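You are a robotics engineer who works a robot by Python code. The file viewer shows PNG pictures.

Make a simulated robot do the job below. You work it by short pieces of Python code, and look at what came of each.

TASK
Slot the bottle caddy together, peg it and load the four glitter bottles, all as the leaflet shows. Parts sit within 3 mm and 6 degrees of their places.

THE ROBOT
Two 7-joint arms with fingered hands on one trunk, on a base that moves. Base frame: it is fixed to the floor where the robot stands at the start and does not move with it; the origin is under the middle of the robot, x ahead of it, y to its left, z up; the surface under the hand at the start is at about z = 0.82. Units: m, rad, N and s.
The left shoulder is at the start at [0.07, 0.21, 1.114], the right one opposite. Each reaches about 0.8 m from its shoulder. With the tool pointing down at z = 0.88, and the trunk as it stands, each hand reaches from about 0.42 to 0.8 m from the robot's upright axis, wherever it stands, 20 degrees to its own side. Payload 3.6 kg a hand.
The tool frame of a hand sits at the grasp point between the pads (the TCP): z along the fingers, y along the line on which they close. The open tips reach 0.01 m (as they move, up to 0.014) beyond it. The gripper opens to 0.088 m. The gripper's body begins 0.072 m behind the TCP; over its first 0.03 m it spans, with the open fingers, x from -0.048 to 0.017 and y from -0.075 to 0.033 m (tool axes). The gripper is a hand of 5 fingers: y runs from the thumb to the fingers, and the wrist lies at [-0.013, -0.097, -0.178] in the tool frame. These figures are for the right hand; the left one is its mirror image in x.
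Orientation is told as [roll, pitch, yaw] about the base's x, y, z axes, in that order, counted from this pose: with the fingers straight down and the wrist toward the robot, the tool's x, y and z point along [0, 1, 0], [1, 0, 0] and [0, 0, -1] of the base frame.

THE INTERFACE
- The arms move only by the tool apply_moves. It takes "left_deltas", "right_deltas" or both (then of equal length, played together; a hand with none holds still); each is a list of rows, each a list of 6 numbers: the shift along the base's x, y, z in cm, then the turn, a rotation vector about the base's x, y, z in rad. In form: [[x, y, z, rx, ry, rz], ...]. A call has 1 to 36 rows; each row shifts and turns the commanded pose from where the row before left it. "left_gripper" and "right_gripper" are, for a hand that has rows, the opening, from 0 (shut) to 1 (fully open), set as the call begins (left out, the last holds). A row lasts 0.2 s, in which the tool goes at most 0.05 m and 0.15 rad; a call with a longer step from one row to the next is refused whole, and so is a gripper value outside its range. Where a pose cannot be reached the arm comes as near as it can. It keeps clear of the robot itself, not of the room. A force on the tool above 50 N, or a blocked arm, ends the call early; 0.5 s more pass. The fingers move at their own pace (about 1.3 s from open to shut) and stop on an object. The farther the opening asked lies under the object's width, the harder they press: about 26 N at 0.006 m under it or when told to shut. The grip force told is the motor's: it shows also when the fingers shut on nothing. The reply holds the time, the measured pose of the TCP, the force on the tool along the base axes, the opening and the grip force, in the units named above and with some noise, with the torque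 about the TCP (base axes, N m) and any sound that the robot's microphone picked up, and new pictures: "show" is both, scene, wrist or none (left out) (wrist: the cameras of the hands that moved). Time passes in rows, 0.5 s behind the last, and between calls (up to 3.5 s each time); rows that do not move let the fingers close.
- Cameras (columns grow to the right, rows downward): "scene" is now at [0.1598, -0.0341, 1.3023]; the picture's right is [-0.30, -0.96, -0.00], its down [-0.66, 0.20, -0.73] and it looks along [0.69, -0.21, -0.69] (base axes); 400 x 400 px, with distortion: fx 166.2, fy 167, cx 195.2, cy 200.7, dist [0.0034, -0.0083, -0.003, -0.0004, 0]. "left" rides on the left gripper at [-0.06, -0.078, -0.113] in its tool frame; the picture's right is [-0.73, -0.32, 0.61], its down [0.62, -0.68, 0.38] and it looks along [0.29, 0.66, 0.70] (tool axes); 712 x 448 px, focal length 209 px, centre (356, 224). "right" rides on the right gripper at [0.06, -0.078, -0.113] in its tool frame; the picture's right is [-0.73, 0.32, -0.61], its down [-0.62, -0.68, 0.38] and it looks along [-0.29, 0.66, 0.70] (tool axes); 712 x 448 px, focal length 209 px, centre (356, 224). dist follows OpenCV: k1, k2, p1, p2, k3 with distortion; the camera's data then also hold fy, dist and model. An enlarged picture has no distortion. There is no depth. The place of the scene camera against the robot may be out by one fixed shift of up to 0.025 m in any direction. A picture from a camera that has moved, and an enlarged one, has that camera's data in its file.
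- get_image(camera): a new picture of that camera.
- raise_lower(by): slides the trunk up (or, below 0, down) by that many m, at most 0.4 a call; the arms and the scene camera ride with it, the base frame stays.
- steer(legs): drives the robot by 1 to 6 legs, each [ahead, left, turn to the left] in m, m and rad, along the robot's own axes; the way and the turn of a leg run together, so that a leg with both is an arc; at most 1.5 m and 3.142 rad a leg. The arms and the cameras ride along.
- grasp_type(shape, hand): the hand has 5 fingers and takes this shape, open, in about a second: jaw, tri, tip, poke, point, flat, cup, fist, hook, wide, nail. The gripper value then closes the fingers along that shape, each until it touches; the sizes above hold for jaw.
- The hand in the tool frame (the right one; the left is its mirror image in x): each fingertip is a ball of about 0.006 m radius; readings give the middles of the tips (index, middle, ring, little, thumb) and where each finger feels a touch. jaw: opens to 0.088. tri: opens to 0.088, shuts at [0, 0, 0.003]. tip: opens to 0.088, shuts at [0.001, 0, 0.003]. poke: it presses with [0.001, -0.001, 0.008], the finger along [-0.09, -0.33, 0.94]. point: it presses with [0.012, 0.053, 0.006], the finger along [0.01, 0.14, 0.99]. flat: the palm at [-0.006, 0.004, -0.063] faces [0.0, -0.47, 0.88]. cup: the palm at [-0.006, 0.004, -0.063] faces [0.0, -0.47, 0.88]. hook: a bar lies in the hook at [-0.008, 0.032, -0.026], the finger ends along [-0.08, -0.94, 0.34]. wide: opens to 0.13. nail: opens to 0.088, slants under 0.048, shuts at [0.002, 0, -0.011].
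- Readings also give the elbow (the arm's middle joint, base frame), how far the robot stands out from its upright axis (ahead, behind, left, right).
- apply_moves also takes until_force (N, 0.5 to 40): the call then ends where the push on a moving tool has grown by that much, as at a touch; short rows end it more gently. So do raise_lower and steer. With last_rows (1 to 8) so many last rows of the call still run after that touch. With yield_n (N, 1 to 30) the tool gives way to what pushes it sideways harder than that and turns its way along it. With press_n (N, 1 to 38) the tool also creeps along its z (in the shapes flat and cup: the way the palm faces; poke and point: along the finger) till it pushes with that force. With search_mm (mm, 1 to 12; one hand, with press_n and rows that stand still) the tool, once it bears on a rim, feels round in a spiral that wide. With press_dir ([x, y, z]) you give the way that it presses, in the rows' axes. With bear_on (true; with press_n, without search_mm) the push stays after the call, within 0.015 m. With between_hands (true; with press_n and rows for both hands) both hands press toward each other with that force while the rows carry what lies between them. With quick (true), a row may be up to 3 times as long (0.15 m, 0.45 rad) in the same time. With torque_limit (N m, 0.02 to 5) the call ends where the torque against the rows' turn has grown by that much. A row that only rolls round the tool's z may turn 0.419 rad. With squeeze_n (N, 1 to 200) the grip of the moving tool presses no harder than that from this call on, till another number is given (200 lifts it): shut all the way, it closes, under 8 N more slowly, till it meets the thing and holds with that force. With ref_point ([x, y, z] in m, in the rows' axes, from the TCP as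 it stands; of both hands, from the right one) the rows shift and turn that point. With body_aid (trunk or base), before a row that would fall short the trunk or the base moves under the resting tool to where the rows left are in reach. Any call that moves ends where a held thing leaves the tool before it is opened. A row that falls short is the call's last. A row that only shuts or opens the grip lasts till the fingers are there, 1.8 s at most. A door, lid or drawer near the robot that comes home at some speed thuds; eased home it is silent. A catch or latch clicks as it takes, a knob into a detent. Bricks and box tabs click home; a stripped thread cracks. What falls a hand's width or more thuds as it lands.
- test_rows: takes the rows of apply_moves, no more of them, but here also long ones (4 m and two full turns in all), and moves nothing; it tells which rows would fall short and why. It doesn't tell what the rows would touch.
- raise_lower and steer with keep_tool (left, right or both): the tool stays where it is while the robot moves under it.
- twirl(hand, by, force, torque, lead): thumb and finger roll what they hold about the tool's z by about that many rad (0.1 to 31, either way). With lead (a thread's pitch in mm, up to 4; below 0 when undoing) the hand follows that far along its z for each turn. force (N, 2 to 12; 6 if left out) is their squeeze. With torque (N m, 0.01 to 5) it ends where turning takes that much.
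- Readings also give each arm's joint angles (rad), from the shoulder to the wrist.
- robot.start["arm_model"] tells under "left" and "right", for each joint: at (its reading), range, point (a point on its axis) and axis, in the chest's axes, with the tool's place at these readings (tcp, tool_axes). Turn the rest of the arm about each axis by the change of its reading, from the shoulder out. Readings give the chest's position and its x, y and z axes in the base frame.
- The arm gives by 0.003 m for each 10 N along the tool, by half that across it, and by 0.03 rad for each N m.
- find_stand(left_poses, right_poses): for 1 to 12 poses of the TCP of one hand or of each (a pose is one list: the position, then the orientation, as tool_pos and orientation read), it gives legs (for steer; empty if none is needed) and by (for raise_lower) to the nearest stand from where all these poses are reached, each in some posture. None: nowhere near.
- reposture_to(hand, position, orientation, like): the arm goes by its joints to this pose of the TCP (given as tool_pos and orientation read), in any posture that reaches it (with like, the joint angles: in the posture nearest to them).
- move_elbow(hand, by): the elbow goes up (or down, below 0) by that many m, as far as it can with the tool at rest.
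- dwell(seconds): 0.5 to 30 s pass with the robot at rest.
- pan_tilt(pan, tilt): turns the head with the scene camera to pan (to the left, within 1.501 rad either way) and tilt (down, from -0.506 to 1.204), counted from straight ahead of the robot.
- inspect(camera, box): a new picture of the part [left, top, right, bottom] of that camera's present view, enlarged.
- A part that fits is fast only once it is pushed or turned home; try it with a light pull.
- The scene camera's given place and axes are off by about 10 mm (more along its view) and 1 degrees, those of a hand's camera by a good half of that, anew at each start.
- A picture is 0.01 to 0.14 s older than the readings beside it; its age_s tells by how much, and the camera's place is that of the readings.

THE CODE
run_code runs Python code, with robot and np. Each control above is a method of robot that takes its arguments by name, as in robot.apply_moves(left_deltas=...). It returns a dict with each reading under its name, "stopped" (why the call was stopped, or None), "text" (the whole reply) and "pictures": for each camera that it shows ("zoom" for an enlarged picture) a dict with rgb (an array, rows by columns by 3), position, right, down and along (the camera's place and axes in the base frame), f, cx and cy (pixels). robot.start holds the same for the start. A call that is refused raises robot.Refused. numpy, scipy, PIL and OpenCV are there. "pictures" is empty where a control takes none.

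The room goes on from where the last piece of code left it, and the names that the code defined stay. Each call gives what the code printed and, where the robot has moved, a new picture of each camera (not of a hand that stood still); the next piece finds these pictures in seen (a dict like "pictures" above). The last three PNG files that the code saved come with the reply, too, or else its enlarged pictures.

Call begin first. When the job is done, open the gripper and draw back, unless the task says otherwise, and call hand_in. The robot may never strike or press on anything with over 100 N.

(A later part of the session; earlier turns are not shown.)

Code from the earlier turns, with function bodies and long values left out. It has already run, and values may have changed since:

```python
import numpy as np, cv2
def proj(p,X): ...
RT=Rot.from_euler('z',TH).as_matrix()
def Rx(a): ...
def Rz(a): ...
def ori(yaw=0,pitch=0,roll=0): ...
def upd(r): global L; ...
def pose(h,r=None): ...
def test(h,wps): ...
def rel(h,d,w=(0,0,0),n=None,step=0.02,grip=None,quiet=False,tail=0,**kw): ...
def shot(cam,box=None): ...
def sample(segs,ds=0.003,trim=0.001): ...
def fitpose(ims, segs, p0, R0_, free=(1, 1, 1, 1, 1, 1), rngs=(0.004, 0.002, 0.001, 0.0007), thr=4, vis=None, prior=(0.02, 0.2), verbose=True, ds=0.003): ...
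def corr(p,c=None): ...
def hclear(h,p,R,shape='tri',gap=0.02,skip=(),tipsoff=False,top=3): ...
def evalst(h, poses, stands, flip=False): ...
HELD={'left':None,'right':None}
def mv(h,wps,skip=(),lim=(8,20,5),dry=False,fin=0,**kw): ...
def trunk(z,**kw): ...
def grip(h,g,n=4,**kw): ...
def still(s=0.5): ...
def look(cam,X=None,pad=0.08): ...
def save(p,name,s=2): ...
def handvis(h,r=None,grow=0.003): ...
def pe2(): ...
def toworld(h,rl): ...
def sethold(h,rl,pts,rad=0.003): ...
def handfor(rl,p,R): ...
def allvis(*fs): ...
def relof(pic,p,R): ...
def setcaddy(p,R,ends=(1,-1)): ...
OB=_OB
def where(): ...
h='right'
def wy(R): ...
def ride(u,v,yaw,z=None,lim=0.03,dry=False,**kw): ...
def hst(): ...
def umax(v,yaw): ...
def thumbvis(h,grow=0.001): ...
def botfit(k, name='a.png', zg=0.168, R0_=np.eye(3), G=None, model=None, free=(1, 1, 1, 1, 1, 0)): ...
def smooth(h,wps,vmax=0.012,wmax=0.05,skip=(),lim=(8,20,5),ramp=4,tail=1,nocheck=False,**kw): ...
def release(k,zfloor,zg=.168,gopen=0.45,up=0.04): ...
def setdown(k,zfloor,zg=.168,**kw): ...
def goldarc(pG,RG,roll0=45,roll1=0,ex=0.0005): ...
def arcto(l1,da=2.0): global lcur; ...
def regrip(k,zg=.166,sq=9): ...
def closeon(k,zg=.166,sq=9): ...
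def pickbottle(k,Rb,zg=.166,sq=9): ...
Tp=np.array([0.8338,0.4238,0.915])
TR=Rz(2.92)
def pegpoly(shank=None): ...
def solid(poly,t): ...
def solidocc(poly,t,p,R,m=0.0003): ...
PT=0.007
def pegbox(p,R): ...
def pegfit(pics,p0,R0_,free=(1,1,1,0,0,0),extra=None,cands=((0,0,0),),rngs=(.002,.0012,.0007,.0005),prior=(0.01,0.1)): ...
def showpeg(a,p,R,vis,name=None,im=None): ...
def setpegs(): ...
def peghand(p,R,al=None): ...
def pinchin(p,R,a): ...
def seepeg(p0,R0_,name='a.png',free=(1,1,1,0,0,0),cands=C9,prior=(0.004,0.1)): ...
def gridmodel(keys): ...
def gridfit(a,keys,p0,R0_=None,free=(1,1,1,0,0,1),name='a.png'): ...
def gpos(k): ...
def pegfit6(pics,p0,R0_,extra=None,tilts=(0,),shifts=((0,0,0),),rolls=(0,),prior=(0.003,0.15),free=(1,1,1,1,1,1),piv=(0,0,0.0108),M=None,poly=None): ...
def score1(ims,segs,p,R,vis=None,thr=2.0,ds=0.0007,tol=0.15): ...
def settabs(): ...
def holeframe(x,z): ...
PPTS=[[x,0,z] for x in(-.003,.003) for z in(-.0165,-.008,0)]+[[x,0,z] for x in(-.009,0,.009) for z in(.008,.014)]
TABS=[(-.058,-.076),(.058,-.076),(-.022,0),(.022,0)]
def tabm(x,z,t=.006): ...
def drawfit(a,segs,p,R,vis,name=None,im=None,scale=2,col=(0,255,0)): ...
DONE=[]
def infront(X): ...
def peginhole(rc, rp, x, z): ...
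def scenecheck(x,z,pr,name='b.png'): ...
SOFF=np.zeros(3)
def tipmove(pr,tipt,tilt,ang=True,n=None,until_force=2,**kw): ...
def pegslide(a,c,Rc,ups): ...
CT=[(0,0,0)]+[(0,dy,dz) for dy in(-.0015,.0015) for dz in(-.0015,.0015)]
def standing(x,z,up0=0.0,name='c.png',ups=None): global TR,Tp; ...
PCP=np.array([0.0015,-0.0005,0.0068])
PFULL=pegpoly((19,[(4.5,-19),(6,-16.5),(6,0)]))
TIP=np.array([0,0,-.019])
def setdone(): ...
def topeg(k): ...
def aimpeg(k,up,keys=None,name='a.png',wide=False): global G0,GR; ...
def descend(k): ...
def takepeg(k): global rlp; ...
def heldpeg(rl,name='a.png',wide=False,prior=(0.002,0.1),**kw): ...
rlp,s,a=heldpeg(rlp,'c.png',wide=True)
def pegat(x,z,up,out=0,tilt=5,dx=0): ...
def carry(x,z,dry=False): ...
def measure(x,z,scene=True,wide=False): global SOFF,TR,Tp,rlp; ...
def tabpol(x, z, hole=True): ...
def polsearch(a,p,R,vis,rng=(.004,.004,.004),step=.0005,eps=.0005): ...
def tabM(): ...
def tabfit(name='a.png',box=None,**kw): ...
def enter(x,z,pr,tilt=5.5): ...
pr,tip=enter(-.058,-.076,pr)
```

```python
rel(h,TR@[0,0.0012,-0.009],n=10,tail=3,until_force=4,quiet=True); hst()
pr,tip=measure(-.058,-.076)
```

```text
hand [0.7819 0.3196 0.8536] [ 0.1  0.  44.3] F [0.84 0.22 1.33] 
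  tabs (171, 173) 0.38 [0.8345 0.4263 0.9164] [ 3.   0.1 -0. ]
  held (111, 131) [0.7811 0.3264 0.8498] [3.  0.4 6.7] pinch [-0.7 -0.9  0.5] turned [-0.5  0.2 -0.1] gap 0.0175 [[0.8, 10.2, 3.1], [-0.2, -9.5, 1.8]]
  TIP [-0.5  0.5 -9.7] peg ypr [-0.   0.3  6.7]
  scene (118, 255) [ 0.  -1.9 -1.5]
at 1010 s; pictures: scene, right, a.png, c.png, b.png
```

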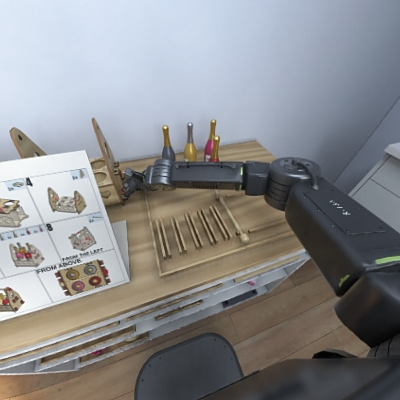

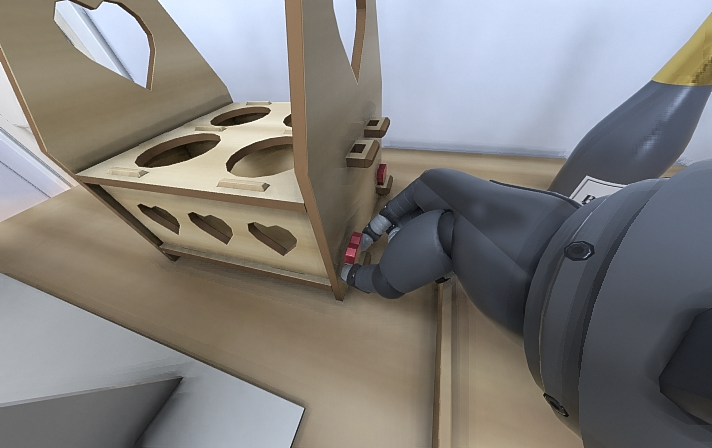

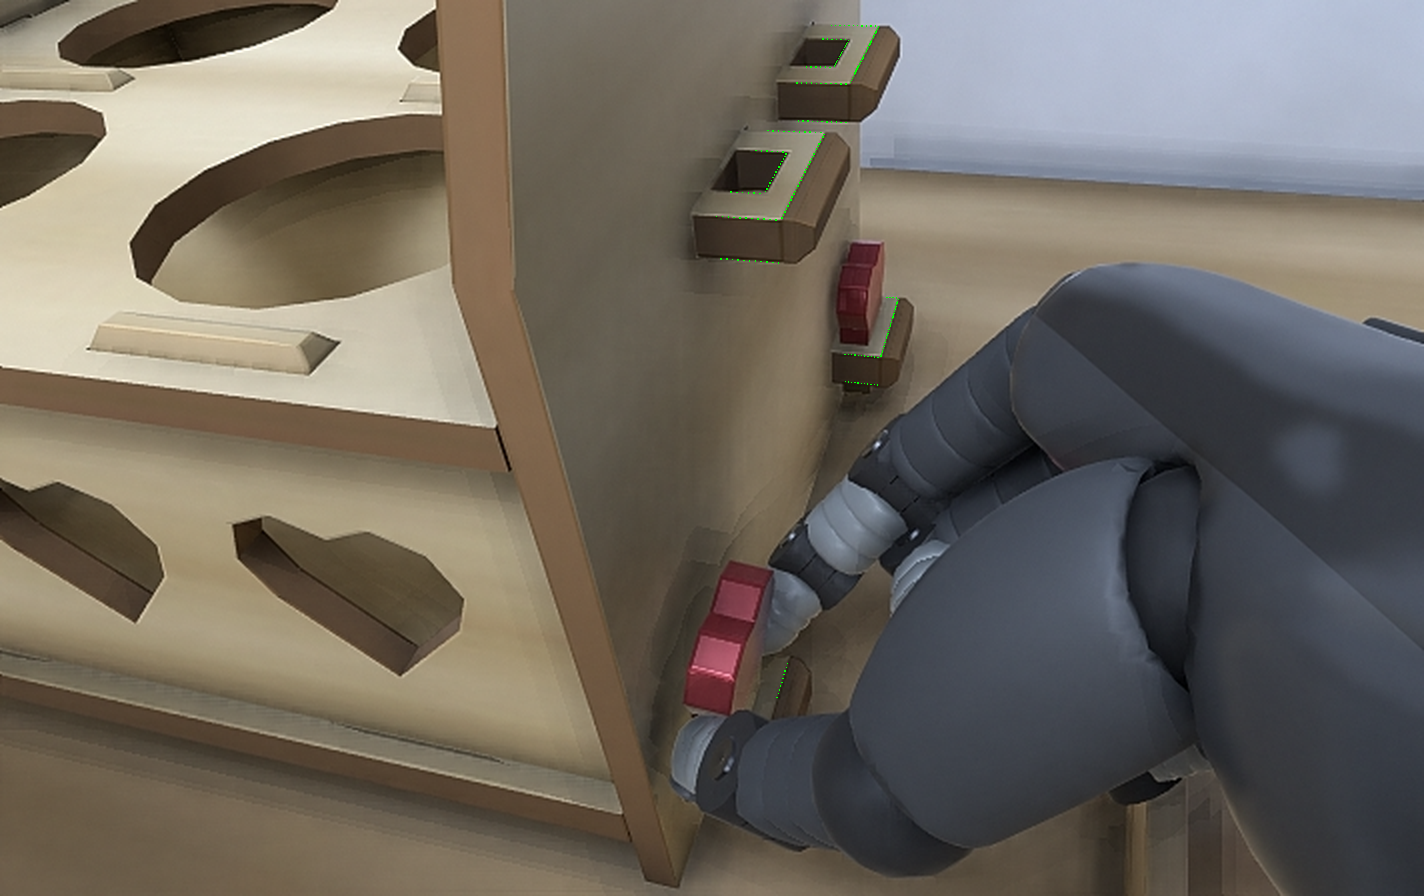

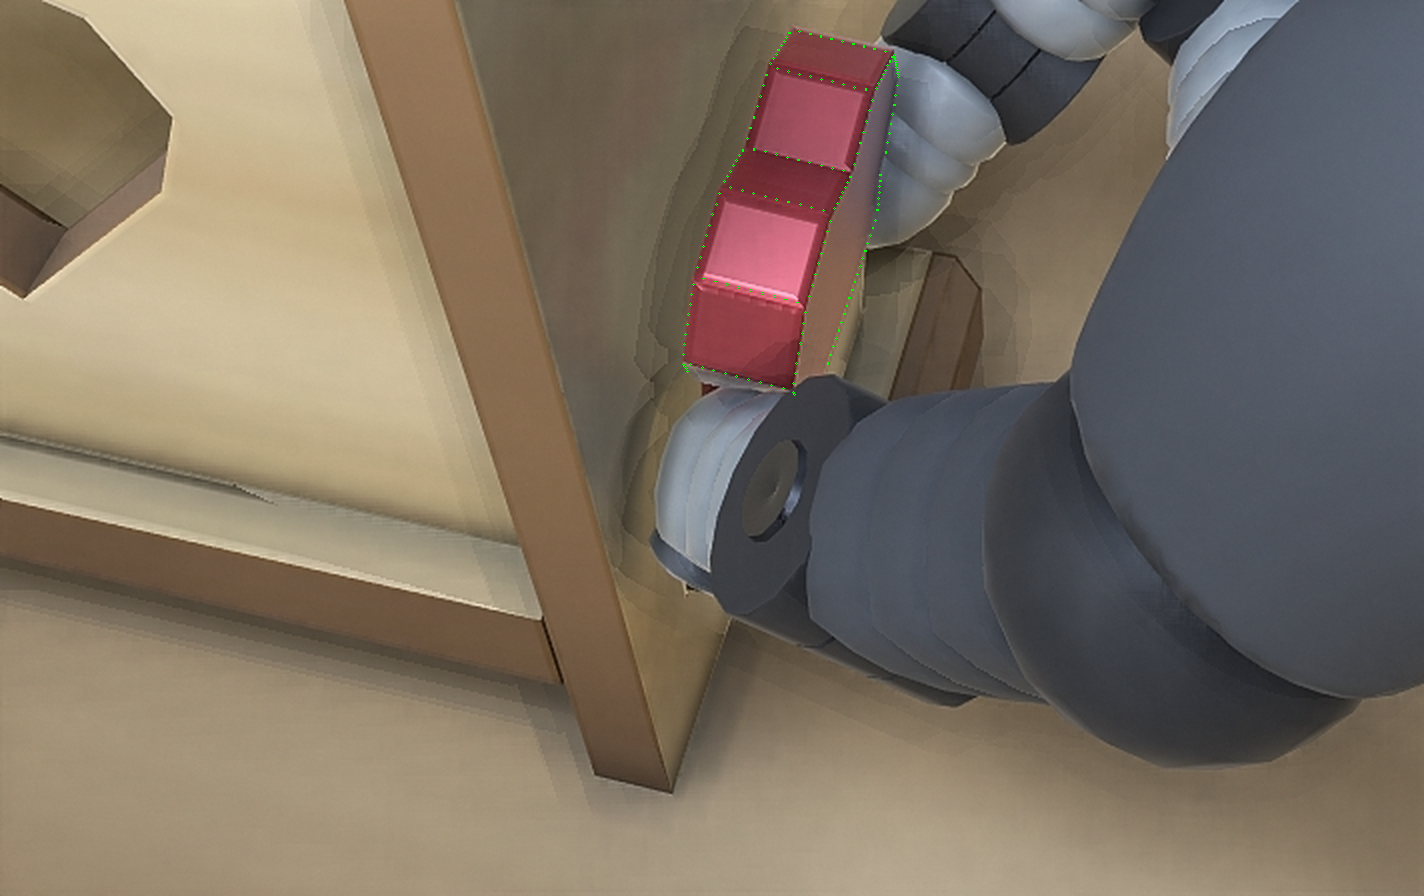

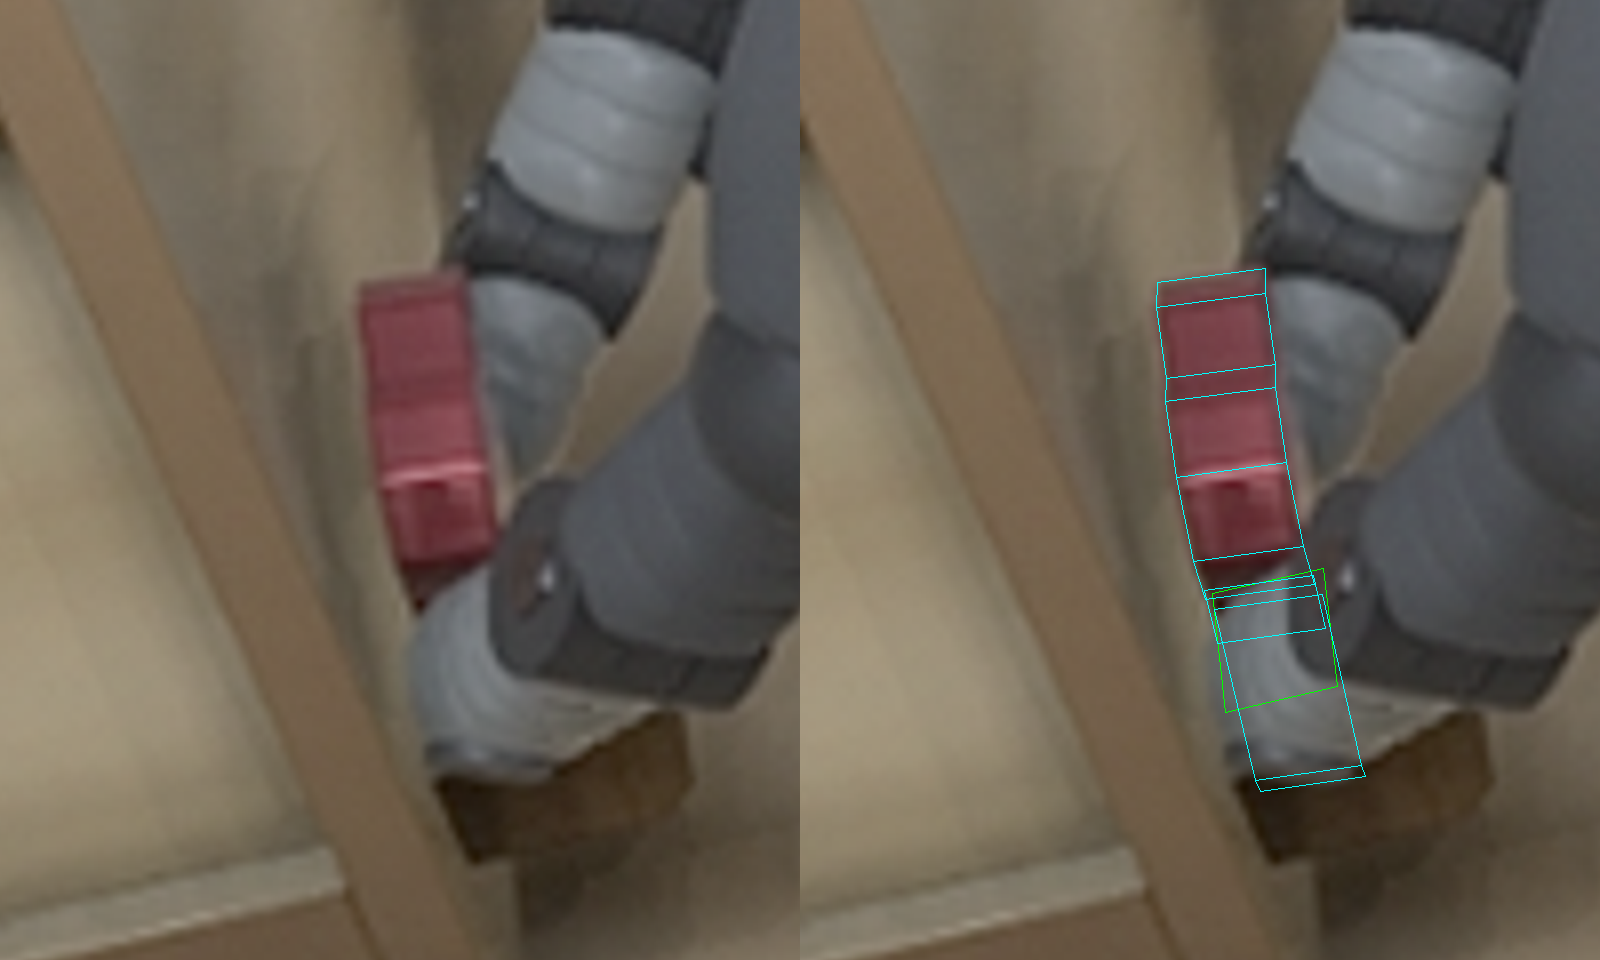

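```python
def letgo(x,z):
    grip(h,0.36,n=4,quiet=True); HELD[h]=None
    rel(h,TR@[0,-0.010,0.003],n=3,until_force=2,quiet=True); hst()
    rel(h,TR@[0,-0.022,0.022],n=3,tail=3,until_force=2,quiet=True); hst()
    DONE.append((x,z)); setdone()
    pr=standing(x,z,0.002,ups=np.arange(0,.0101,.002)); scenecheck(x,z,pr); return pr
pr=letgo(-.058,-.076)
```

```text
hand [0.7832 0.3088 0.857 ] [ 0.1  0.  44.3] F [0.17 0.84 0.1 ] 
  hand [0.7841 0.2873 0.8792] [ 0.1  0.  44.3] F [-0.14 -0.03 -0.18] 
  tabs (204, 207) 0.4 [0.8347 0.4271 0.9162] [ 3.  -0.  -0.1]
  standing (85, 168) [-0.1 -0.7  0.1] [ 0.8 -0.1 -1.9]
  scene (103, 170) [ 0.  -2.5 -1.4]
at 1015 s; pictures: scene, right, a.png, c.png, b.png
```

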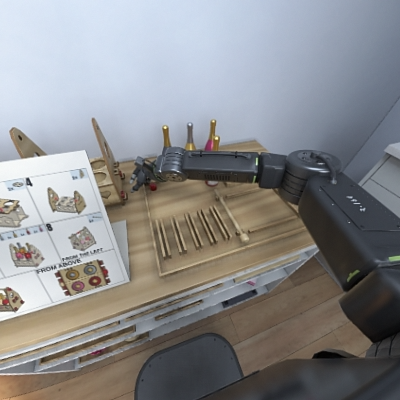

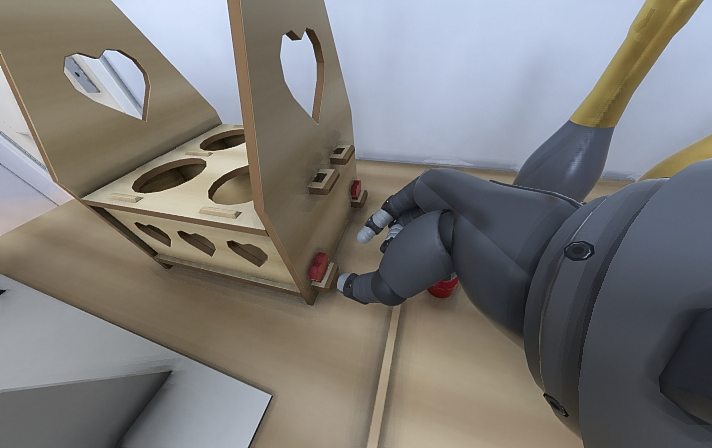

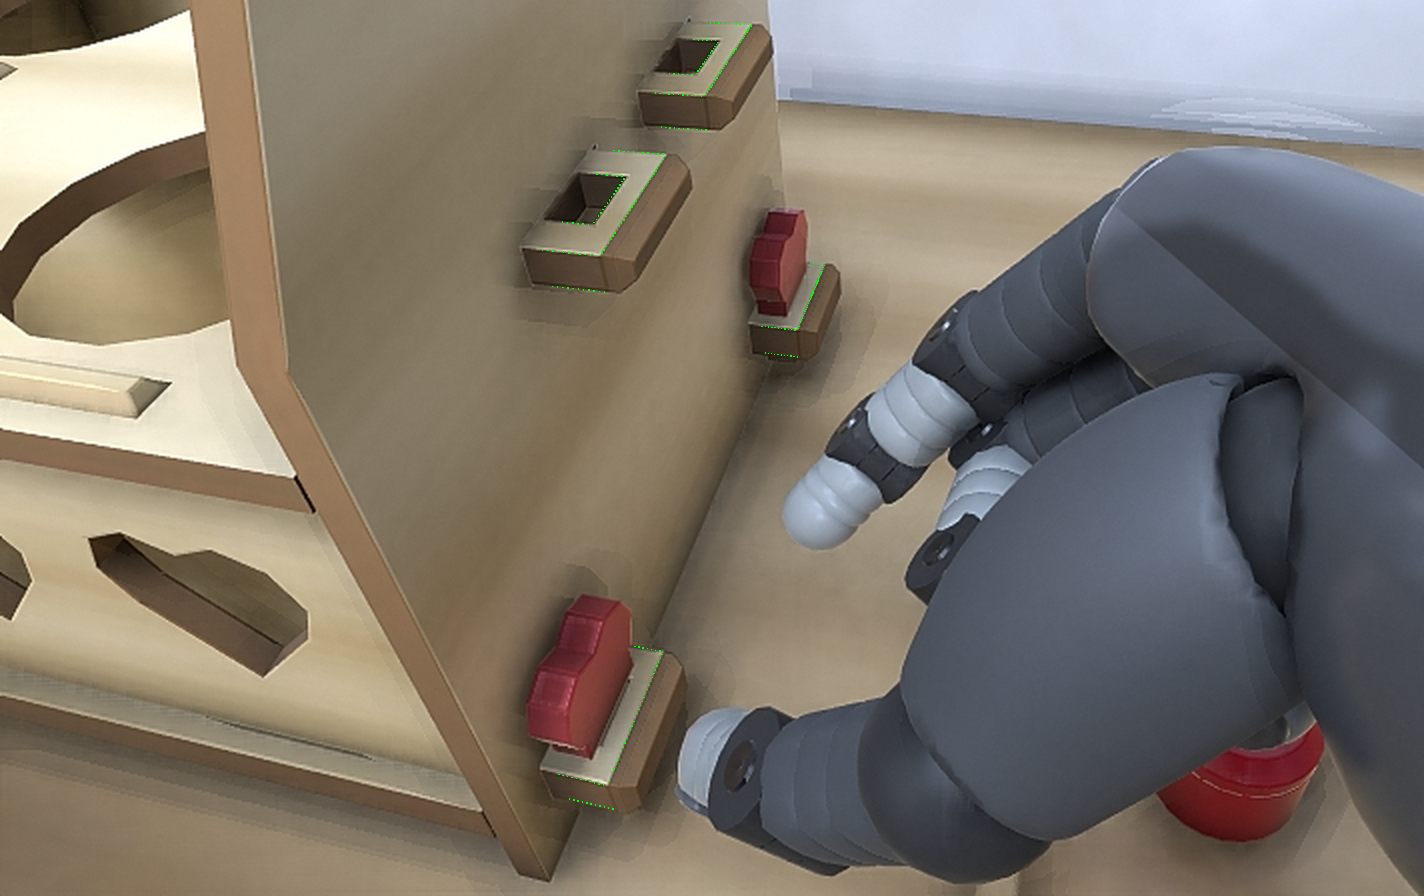

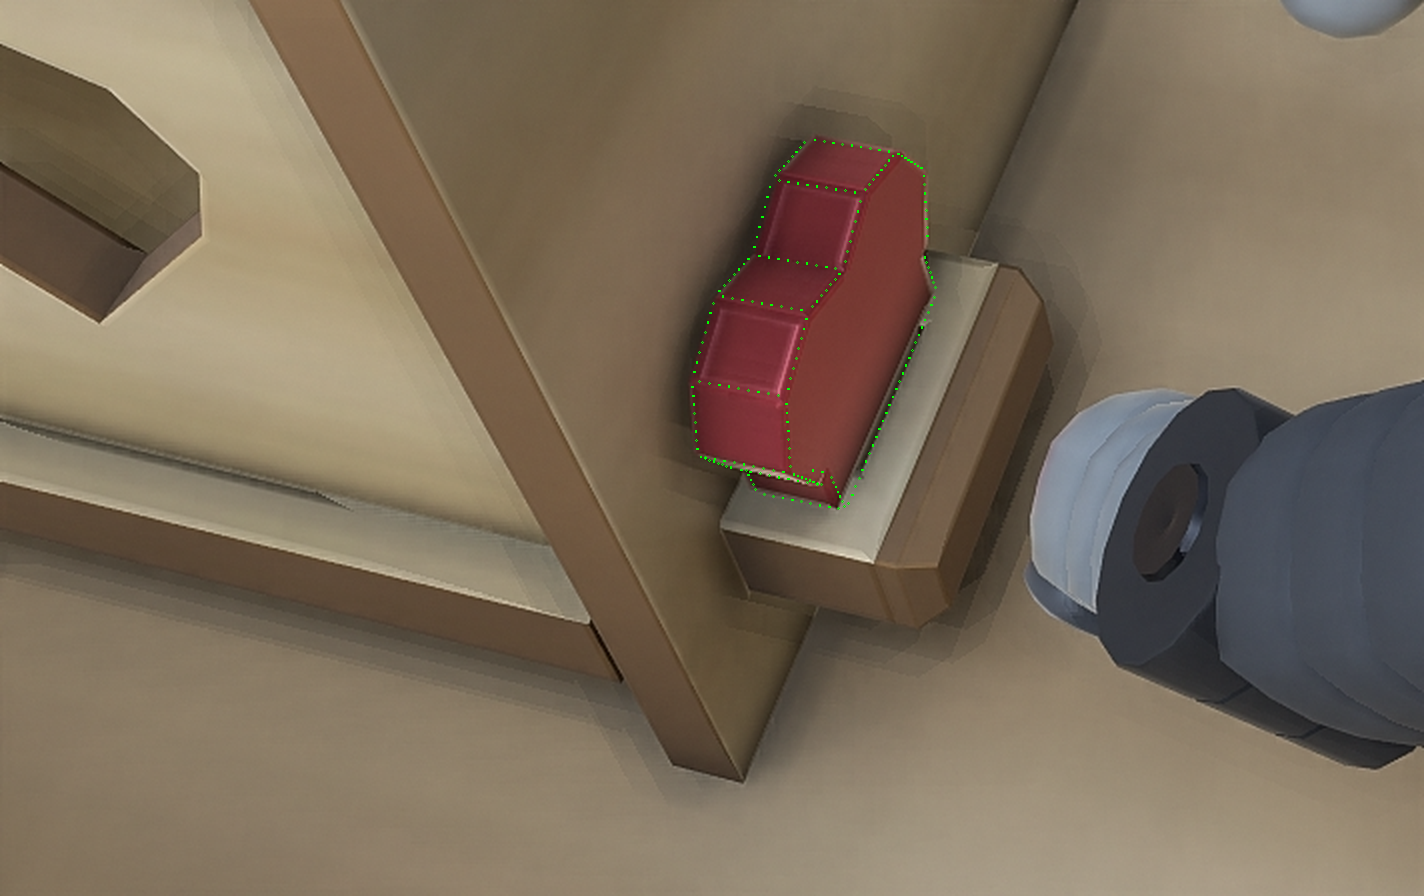

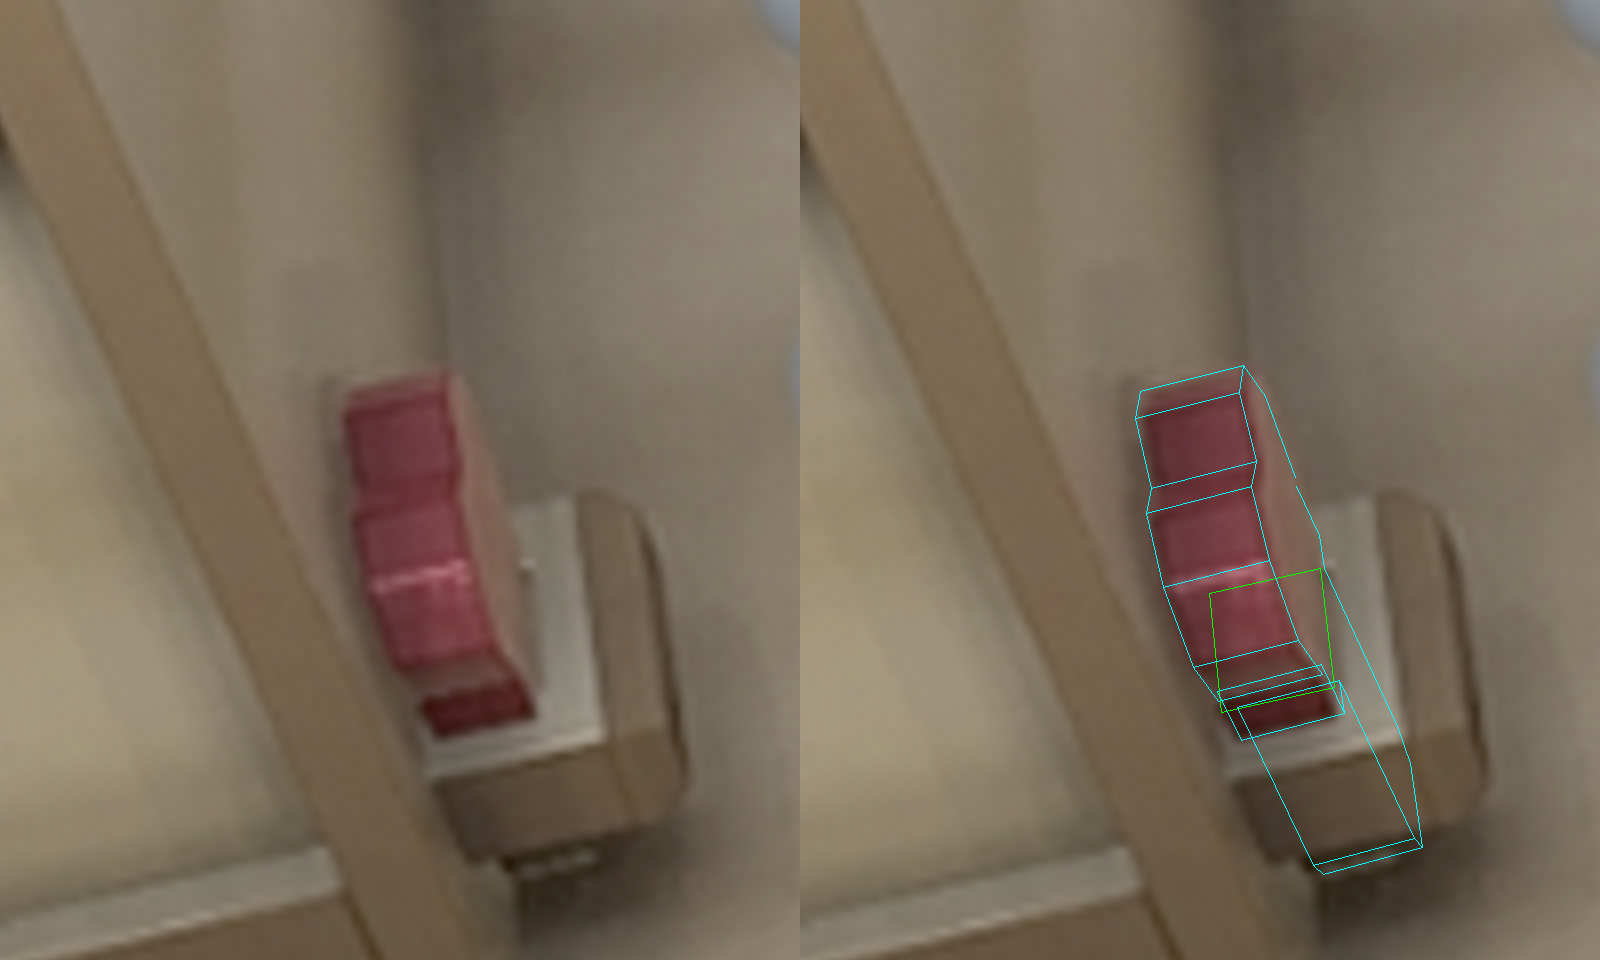

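```python
import linecache
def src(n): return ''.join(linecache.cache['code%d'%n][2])
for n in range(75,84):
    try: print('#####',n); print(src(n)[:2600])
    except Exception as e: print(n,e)
```

```text
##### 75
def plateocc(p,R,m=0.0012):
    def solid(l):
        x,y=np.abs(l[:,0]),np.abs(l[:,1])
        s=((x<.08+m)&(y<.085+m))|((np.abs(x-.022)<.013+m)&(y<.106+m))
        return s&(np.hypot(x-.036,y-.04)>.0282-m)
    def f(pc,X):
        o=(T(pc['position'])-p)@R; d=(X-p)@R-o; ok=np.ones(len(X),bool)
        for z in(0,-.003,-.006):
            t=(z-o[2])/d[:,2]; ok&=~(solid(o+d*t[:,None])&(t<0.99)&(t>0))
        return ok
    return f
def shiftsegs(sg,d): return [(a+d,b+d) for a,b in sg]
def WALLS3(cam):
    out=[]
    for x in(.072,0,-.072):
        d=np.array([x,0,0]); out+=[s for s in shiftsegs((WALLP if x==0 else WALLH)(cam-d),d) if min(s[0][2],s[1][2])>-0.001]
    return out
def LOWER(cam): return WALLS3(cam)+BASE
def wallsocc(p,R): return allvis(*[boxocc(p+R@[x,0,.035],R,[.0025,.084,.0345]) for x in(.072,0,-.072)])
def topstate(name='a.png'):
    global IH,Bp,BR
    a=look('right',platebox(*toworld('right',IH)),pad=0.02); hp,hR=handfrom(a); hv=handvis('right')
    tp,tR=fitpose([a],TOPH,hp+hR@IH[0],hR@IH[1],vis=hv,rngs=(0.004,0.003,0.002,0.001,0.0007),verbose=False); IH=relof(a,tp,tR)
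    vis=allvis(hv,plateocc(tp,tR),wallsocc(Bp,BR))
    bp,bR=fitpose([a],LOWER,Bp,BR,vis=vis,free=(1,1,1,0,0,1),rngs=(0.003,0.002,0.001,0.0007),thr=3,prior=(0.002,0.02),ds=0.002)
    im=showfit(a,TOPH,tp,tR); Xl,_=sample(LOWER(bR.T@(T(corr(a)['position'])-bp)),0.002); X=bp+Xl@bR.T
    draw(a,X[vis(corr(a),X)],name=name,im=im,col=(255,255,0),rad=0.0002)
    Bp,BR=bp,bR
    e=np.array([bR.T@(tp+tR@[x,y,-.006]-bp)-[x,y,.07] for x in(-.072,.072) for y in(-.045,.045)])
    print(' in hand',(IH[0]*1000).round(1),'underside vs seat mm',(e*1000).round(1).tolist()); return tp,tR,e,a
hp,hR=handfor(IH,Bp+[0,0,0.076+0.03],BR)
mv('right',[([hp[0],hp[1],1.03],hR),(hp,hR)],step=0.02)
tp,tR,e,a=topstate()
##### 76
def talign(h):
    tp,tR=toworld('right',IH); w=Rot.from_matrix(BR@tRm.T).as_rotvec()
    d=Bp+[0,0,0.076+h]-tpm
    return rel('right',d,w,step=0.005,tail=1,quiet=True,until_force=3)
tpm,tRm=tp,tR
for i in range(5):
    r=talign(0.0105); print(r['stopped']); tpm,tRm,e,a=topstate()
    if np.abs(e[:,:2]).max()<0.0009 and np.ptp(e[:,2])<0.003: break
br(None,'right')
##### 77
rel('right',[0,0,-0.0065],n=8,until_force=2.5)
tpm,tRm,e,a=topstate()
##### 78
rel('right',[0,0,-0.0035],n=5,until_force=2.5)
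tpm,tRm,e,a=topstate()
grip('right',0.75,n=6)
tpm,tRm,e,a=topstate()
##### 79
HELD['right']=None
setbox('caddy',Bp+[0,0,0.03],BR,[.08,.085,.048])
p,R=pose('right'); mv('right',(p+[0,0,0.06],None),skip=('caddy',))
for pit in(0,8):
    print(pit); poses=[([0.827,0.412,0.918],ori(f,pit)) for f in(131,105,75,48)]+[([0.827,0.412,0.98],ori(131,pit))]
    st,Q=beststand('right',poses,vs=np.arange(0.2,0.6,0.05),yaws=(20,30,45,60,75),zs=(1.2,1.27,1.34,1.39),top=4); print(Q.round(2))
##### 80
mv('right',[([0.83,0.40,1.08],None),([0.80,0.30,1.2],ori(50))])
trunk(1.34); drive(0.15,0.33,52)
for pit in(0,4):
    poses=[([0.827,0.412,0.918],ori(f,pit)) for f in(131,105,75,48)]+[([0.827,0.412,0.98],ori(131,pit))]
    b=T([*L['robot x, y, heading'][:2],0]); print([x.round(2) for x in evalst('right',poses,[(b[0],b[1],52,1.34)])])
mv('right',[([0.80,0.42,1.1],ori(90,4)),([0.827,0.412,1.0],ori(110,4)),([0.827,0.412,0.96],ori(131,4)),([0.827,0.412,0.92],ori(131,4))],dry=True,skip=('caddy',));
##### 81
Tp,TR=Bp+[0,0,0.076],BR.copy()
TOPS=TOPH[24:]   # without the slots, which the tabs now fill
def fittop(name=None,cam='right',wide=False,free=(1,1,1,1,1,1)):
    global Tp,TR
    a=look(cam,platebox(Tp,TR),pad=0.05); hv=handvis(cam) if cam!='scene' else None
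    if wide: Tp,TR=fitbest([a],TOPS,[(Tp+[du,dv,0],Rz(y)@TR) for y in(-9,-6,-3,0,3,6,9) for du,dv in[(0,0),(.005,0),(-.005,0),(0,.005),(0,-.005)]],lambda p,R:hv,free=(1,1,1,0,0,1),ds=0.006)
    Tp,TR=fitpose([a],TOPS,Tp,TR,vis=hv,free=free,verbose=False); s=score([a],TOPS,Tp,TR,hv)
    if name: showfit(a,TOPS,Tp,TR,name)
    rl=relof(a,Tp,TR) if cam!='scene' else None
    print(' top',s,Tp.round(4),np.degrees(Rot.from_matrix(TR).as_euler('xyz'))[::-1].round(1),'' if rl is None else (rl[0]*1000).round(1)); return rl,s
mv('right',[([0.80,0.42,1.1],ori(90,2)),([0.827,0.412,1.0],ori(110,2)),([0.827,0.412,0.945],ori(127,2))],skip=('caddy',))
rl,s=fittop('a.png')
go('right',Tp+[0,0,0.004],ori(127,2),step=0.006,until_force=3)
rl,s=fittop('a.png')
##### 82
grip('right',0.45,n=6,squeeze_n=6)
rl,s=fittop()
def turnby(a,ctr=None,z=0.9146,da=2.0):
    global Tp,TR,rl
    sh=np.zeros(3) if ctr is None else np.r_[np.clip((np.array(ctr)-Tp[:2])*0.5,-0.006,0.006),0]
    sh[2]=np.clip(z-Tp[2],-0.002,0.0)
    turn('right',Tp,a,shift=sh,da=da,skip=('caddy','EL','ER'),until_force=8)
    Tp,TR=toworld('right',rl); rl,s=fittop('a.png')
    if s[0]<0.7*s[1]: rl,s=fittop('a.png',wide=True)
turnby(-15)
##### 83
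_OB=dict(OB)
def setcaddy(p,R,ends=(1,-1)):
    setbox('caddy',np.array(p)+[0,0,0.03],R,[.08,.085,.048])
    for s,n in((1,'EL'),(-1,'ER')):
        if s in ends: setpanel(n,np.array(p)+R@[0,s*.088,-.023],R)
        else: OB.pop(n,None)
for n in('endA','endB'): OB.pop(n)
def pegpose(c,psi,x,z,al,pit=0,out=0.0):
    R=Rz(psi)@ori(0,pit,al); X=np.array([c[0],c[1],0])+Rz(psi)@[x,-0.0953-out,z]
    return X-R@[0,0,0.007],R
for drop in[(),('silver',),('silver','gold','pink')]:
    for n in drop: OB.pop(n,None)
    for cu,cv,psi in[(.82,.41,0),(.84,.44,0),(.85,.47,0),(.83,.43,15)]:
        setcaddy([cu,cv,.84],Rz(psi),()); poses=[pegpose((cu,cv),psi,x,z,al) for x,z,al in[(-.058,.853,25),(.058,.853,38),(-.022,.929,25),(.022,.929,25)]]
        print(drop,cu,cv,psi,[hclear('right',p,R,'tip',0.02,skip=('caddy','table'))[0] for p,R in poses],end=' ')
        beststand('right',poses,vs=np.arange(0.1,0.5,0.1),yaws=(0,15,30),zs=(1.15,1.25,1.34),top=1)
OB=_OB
at 1015 s; pictures: none, as the robot has not moved
```

```python
Bp,BR=Tp-[0,0,0.076],TR.copy(); setcaddy(Bp,BR); settabs(); setdone(); psi=wy(TR)[0]
def tgrasp(c,phi,pit,rol,zt=0.0035):
    R=ori(phi,pit,rol); return np.array(c)-R@[-0.001,0,zt-0.004]+[0,0,0.004]*np.array([1,1,1.]),R
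for off in(48,-48):
    for pit in(0,10,15,20,25):
        print(off,pit,[(rol,hclear(h,*tgrasp(Tp,psi+off,pit,rol),'tri',0.063,skip=('caddy',),top=1)[0]) for rol in(-15,-10,-5,0,5,10,15)])
```

```text
48 0 [(-15, (26, 'ER', 0)), (-10, (17, 'ER', 1)), (-5, (6, 'ER', 1)), (0, (-5, 'ER', 1)), (5, (-15, 'ER', 1)), (10, (-24, 'ER', 1)), (15, (-31, 'ER', 1))]
48 10 [(-15, (33, 'EL', 21)), (-10, (28, 'ER', 2)), (-5, (14, 'ER', 2)), (0, (5, 'ER', 2)), (5, (-1, 'ER', 2)), (10, (-7, 'ER', 2)), (15, (-14, 'ER', 1))]
48 15 [(-15, (31, 'EL', 9)), (-10, (31, 'ER', 2)), (-5, (24, 'ER', 2)), (0, (17, 'ER', 2)), (5, (9, 'ER', 2)), (10, (1, 'ER', 2)), (15, (-6, 'ER', 2))]
48 20 [(-15, (28, 'EL', 9)), (-10, (31, 'EL', 9)), (-5, (34, 'EL', 21)), (0, (28, 'ER', 2)), (5, (19, 'ER', 2)), (10, (10, 'ER', 2)), (15, (1, 'ER', 2))]
48 25 [(-15, (25, 'EL', 9)), (-10, (28, 'EL', 9)), (-5, (31, 'EL', 9)), (0, (35, 'EL', 9)), (5, (30, 'ER', 2)), (10, (20, 'ER', 2)), (15, (10, 'ER', 2))]
-48 0 [(-15, (-15, 'EL', 1)), (-10, (-15, 'EL', 4)), (-5, (-8, 'EL', 4)), (0, (-5, 'EL', 3)), (5, (-12, 'EL', 3)), (10, (-19, 'EL', 3)), (15, (-13, 'EL', 3))]
-48 10 [(-15, (-7, 'EL', 4)), (-10, (-6, 'EL', 3)), (-5, (-14, 'EL', 3)), (0, (-21, 'EL', 3)), (5, (-25, 'EL', 3)), (10, (-17, 'EL', 3)), (15, (-8, 'EL', 3))]
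-48 15 [(-15, (-7, 'EL', 3)), (-10, (-14, 'EL', 3)), (-5, (-22, 'EL', 3)), (0, (-24, 'EL', 3)), (5, (-16, 'EL', 3)), (10, (-7, 'EL', 3)), (15, (2, 'EL', 3))]
-48 20 [(-15, (-10, 'EL', 3)), (-10, (-15, 'EL', 3)), (-5, (-17, 'EL', 3)), (0, (-14, 'EL', 3)), (5, (-6, 'EL', 3)), (10, (3, 'EL', 3)), (15, (12, 'EL', 3))]
-48 25 [(-15, (-5, 'EL', 3)), (-10, (-6, 'EL', 3)), (-5, (-5, 'EL', 3)), (0, (-1, 'EL', 3)), (5, (5, 'EL', 3)), (10, (11, 'ER', 11)), (15, (9, 'ER', 11))]
at 1015 s; pictures: none, as the robot has not moved
```

```python
_OB=dict(OB)
for n in ['EL','ER','caddy']+[n for n in OB if n.startswith(('tab0','tab1','tab2','tab3','pin'))]: OB.pop(n)
phis=[-45,-30,-10,20,51,80,110,130,145]
for pit,rol in((5,-12),(12,-10)):
    print(pit,rol); poses=[tgrasp(Tp,f,pit,rol) for f in phis]
    sts=[(round(umax(v,y),3),v,y,z) for v in(.2,.3,.4,.5,.6,.7,.8) for y in(-20,0,20,40,55) for z in(1.3,1.39)]
    sc,mg,cl,Q=evalst(h,poses,sts)
    for nm,sl in(('neg',slice(0,5)),('pos',slice(4,9)),('all',slice(0,9))):
        o=np.argsort(-(sc[:,sl].min(1)+0.1*sc[:,sl].mean(1)))[:3]
        for i in o: print(nm,sts[i],(sc[i]*1000).round(),mg[i].round(2),(cl[i]*1000).round())
OB.clear(); OB.update(_OB)
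```

```text
5 -12
neg (0.149, 0.7, 20, 1.39) [   35.    50.    46.    34.    38.  -188.  -901. -1157. -1300.] [ 0.35  0.52  0.53  0.34  0.45 -0.09  0.24  0.22  0.08] [64. 52. 46. 39. 38. 46. 53. 61. 59.]
neg (0.152, 0.6, 20, 1.39) [   33.    47.    48.    40.    39.    32.  -509.  -865. -1009.] [0.33 0.47 0.55 0.56 0.39 0.32 0.22 0.12 0.19] [63. 57. 48. 40. 43. 52. 56. 71. 68.]
neg (0.149, 0.7, 20, 1.3) [  34.   41.   38.   31.   34.   35. -244. -589. -822.] [ 0.34  0.41  0.42  0.32  0.34  0.42 -0.13 -0.02  0.02] [59. 47. 38. 31. 37. 35. 39. 51. 61.]
pos (np.float64(0.149), 0.3, 55, 1.3) [14. 16. 28. 28. 17. 14. 22. 31. 26.] [0.14 0.16 0.28 0.28 0.17 0.14 0.22 0.31 0.26] [ 83.  72.  61.  52.  60.  81. 107.  93.  96.]
pos (np.float64(0.145), 0.4, 40, 1.3) [15. 18. 31. 42. 32. 35. 42. 33.  8.] [0.15 0.18 0.31 0.42 0.32 0.35 0.42 0.33 0.08] [78. 66. 57. 46. 52. 74. 68. 87. 70.]
pos (np.float64(0.143), 0.5, 40, 1.3) [17. 27. 32. 18.  9. 15. 24. 26.  4.] [0.17 0.27 0.32 0.18 0.09 0.15 0.24 0.26 0.04] [77. 67. 54. 46. 48. 68. 58. 81. 72.]
all (np.float64(0.149), 0.3, 55, 1.3) [14. 16. 28. 28. 17. 14. 22. 31. 26.] [0.14 0.16 0.28 0.28 0.17 0.14 0.22 0.31 0.26] [ 83.  72.  61.  52.  60.  81. 107.  93.  96.]
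all (np.float64(0.145), 0.4, 40, 1.3) [15. 18. 31. 42. 32. 35. 42. 33.  8.] [0.15 0.18 0.31 0.42 0.32 0.35 0.42 0.33 0.08] [78. 66. 57. 46. 52. 74. 68. 87. 70.]
all (np.float64(0.143), 0.5, 40, 1.3) [17. 27. 32. 18.  9. 15. 24. 26.  4.] [0.17 0.27 0.32 0.18 0.09 0.15 0.24 0.26 0.04] [77. 67. 54. 46. 48. 68. 58. 81. 72.]
12 -10
neg (0.149, 0.7, 20, 1.3) [  38.   45.   46.   38.   41.   46.  -27. -328. -490.] [ 0.38  0.45  0.46  0.38  0.41  0.46 -0.12 -0.1  -0.01] [67. 59. 53. 47. 53. 54. 45. 52. 60.]
neg (np.float64(0.143), 0.5, 40, 1.39) [  40.   47.   47.   39.   34.   36.   44.   16. -141.] [ 0.4   0.47  0.47  0.39  0.34  0.36  0.44  0.16 -0.14] [92. 84. 76. 71. 76. 86. 89. 95. 84.]
neg (0.147, 0.8, 20, 1.3) [  46.   44.   37.   32.   38. -175. -611. -821. -949.] [ 0.46  0.44  0.37  0.32  0.38 -0.12  0.18 -0.14 -0.07] [57. 54. 49. 43. 45. 37. 40. 48. 54.]
pos (np.float64(0.145), 0.4, 40, 1.3) [14. 24. 36. 46. 38. 37. 45. 40. 23.] [0.14 0.24 0.36 0.46 0.38 0.37 0.45 0.4  0.23] [82. 79. 72. 66. 69. 83. 92. 91. 88.]
pos (np.float64(0.151), 0.2, 55, 1.3) [14. 17. 30. 49. 50. 47. 50. 43. 21.] [0.14 0.17 0.3  0.49 0.51 0.47 0.53 0.43 0.21] [ 71.  76.  72.  71.  77.  88. 103. 103.  92.]
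pos (np.float64(0.149), 0.3, 55, 1.3) [13. 22. 32. 31. 22. 19. 28. 33. 37.] [0.13 0.22 0.32 0.31 0.22 0.19 0.28 0.33 0.37] [ 91.  86.  78.  74.  78.  89. 108. 113. 110.]
all (np.float64(0.147), 0.4, 55, 1.39) [36. 38. 31. 23. 19. 16. 23. 32. 34.] [0.36 0.38 0.31 0.23 0.19 0.16 0.23 0.32 0.34] [ 99.  92.  83.  77.  84.  96.  98.  98. 111.]
all (np.float64(0.145), 0.4, 40, 1.3) [14. 24. 36. 46. 38. 37. 45. 40. 23.] [0.14 0.24 0.36 0.46 0.38 0.37 0.45 0.4  0.23] [82. 79. 72. 66. 69. 83. 92. 91. 88.]
all (np.float64(0.143), 0.5, 40, 1.3) [24. 30. 32. 21. 15. 21. 28. 33. 21.] [0.24 0.3  0.32 0.21 0.15 0.21 0.28 0.33 0.21] [85. 80. 71. 62. 65. 80. 90. 90. 89.]
at 1015 s; pictures: none, as the robot has not moved
```

```python
p0,R0_=pose(h)
mv(h,[(p0+[-0.02,-0.05,0.08],R0_),(np.array([0.70,0.18,1.10]),ori(20,0,20)),(np.array([0.68,0.15,1.16]),ori(30,0,0))],step=0.03)
```

```text
check {'hand': (31, 'tab2R', 23), 'arm': (107, 'red'), 'held': (999,), 'margin': 0.02, 'err': 0.0002, 'q': array([ 2.14,  0.68, -1.49,  1.65,  1.75, -1.39,  0.52])} 
t=1018.2 stop=None baseT=(0.172,0.249,-0.3) chest_z=1.0753
 right: p=[0.6798 0.1506 1.1609] ypr=[29.9 -0.2  0.1] F=[-0.5  0.6  0.4] M=[-0.    0.01  0.02] gap=0.0326 gf=0.0 el=[ 0.436 -0.13   1.237] q=[ 2.26  0.68 -1.66  1.65  1.84 -1.29  0.5 ]
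  | stops so far: 1
  arm clear (291, 'tray')
at 1018 s; pictures: scene, right
```

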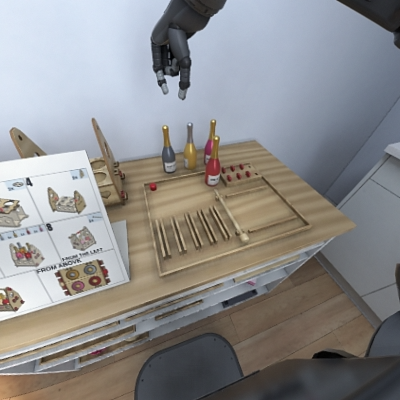

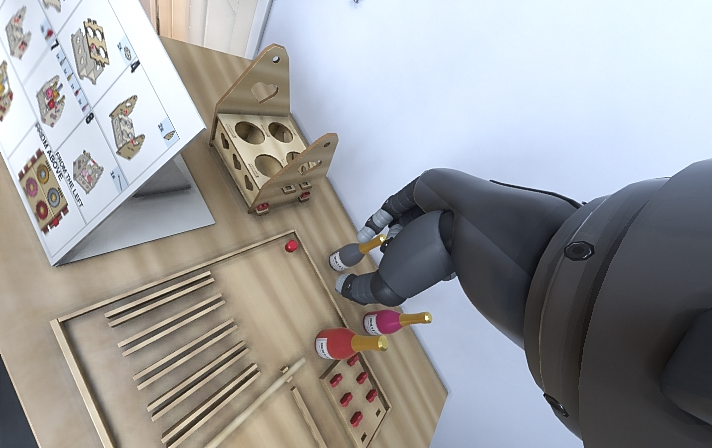

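```python
trunk(1.32); ride(0.142,0.40,42,1.32)
upd(robot.grasp_type(shape='tri',hand=h)); print(where())
PIT,ROL=10,-10
def tgrasp(c,phi,pit=None,rol=None):
    R=ori(phi,PIT if pit is None else pit,ROL if rol is None else rol)
    # thumb tip (at y=-0.031) level with the middle of the plate; pinch line through the plate's middle
    p=np.array(c)-R@[-0.0005,0,0.0065]; p[2]=c[2]-0.004-(R@[0,-.031,.0065])[2]; return p,R
pg,Rg=tgrasp(Tp,psi+48); print(pg,[(pg+Rg@t-Tp).round(4) for t in ([.005,.031,.0065],[-.009,.031,.0065],[0,-.031,.0065],[-.023,.028,-.026])])
print(hclear(h,pg,Rg,'tri',0.063,skip=('caddy',)))
wps=[(pg+[-0.03,-0.03,0.27],Rg),(pg+[0,0,0.18],Rg),(pg+[0,0,0.04],Rg)]
mv(h,wps,dry=True)
for sgn in(1,-1):
    print(sgn,test(h,wps+[tgrasp(Tp,psi+48+sgn*a_) for a_ in range(0,91,15)])[:400])
```

```text
ride ((0.12, 'leaf'), ('z', 't', 'r'))
t=1026.6 stop=None baseT=(0.139,0.403,42.1) chest_z=1.317
 right: p=[0.5849 0.6719 1.4034] ypr=[72.4 -0.3  0.1] F=[-0.   0.5  0.4] M=[ 0.02 -0.04  0.  ] gap=0.0326 gf=0.0 el=[0.594 0.298 1.483] q=[ 2.27  0.68 -1.66  1.64  1.84 -1.3   0.5 ]
  | stops so far: 1
(np.float64(0.13883334224558214), np.float64(0.4032583577322621), np.float64(42.055102162602424))
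[0.8341 0.4289 0.9131] [array([ 0.0149,  0.027 , -0.0156]), array([ 0.0259,  0.0186, -0.0132]), array([-0.0196, -0.0234, -0.004 ]), array([0.0341, 0.0159, 0.0212])]
[(26, 'ER', 2), (33, 'EL', 21), (39, 'tab3L', 21)]
check {'hand': (14, 'caddy', 23), 'arm': (50, 'ER'), 'held': (999,), 'margin': 0.09, 'err': 0.0002, 'q': array([ 1.58,  1.14, -2.16,  1.46,  1.28, -0.57,  0.33])} 
1 every row is in reach
right fingertips at the last pose, as now bent (base frame): [[0.906, 0.088, 0.901], [0.92, 0.093, 0.903], [0.944, 0.057, 0.964], [0.951, 0.06, 0.971], [0.956, 0.005, 0.921]]
-1 every row is in reach
right fingertips at the last pose, as now bent (base frame): [[0.965, 0.009, 0.901], [0.952, 0.004, 0.903], [0.928, 0.04, 0.964], [0.92, 0.036, 0.971], [0.915, 0.091, 0.921]]
at 1027 s; pictures: scene, right, left
```

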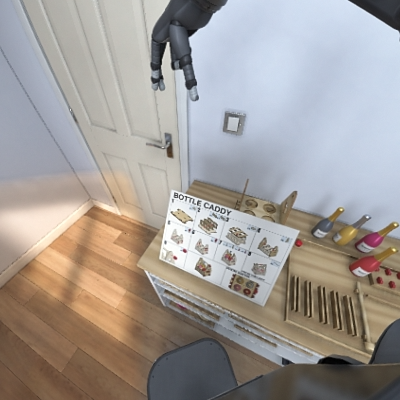

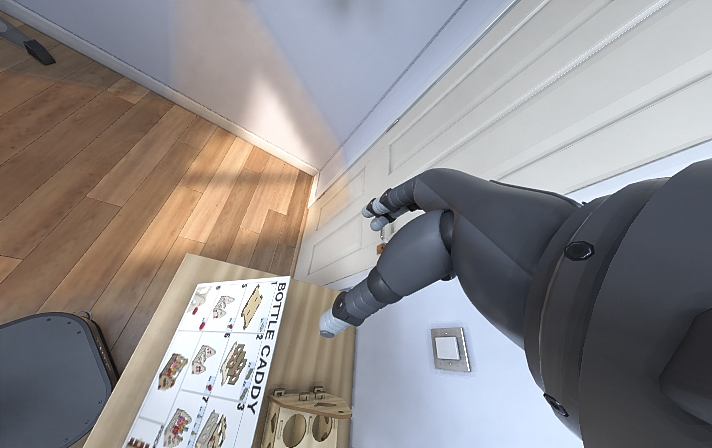

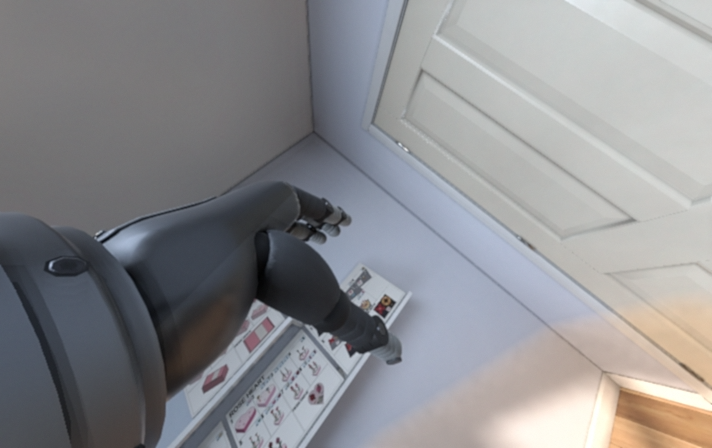

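```python
z1=shot('scene',[152,218,218,284]); z2=shot('scene',[214,232,284,302]); save(z1,'a.png',3); save(z2,'b.png',3)
```

```text
at 1027 s; pictures: a.png, b.png
```

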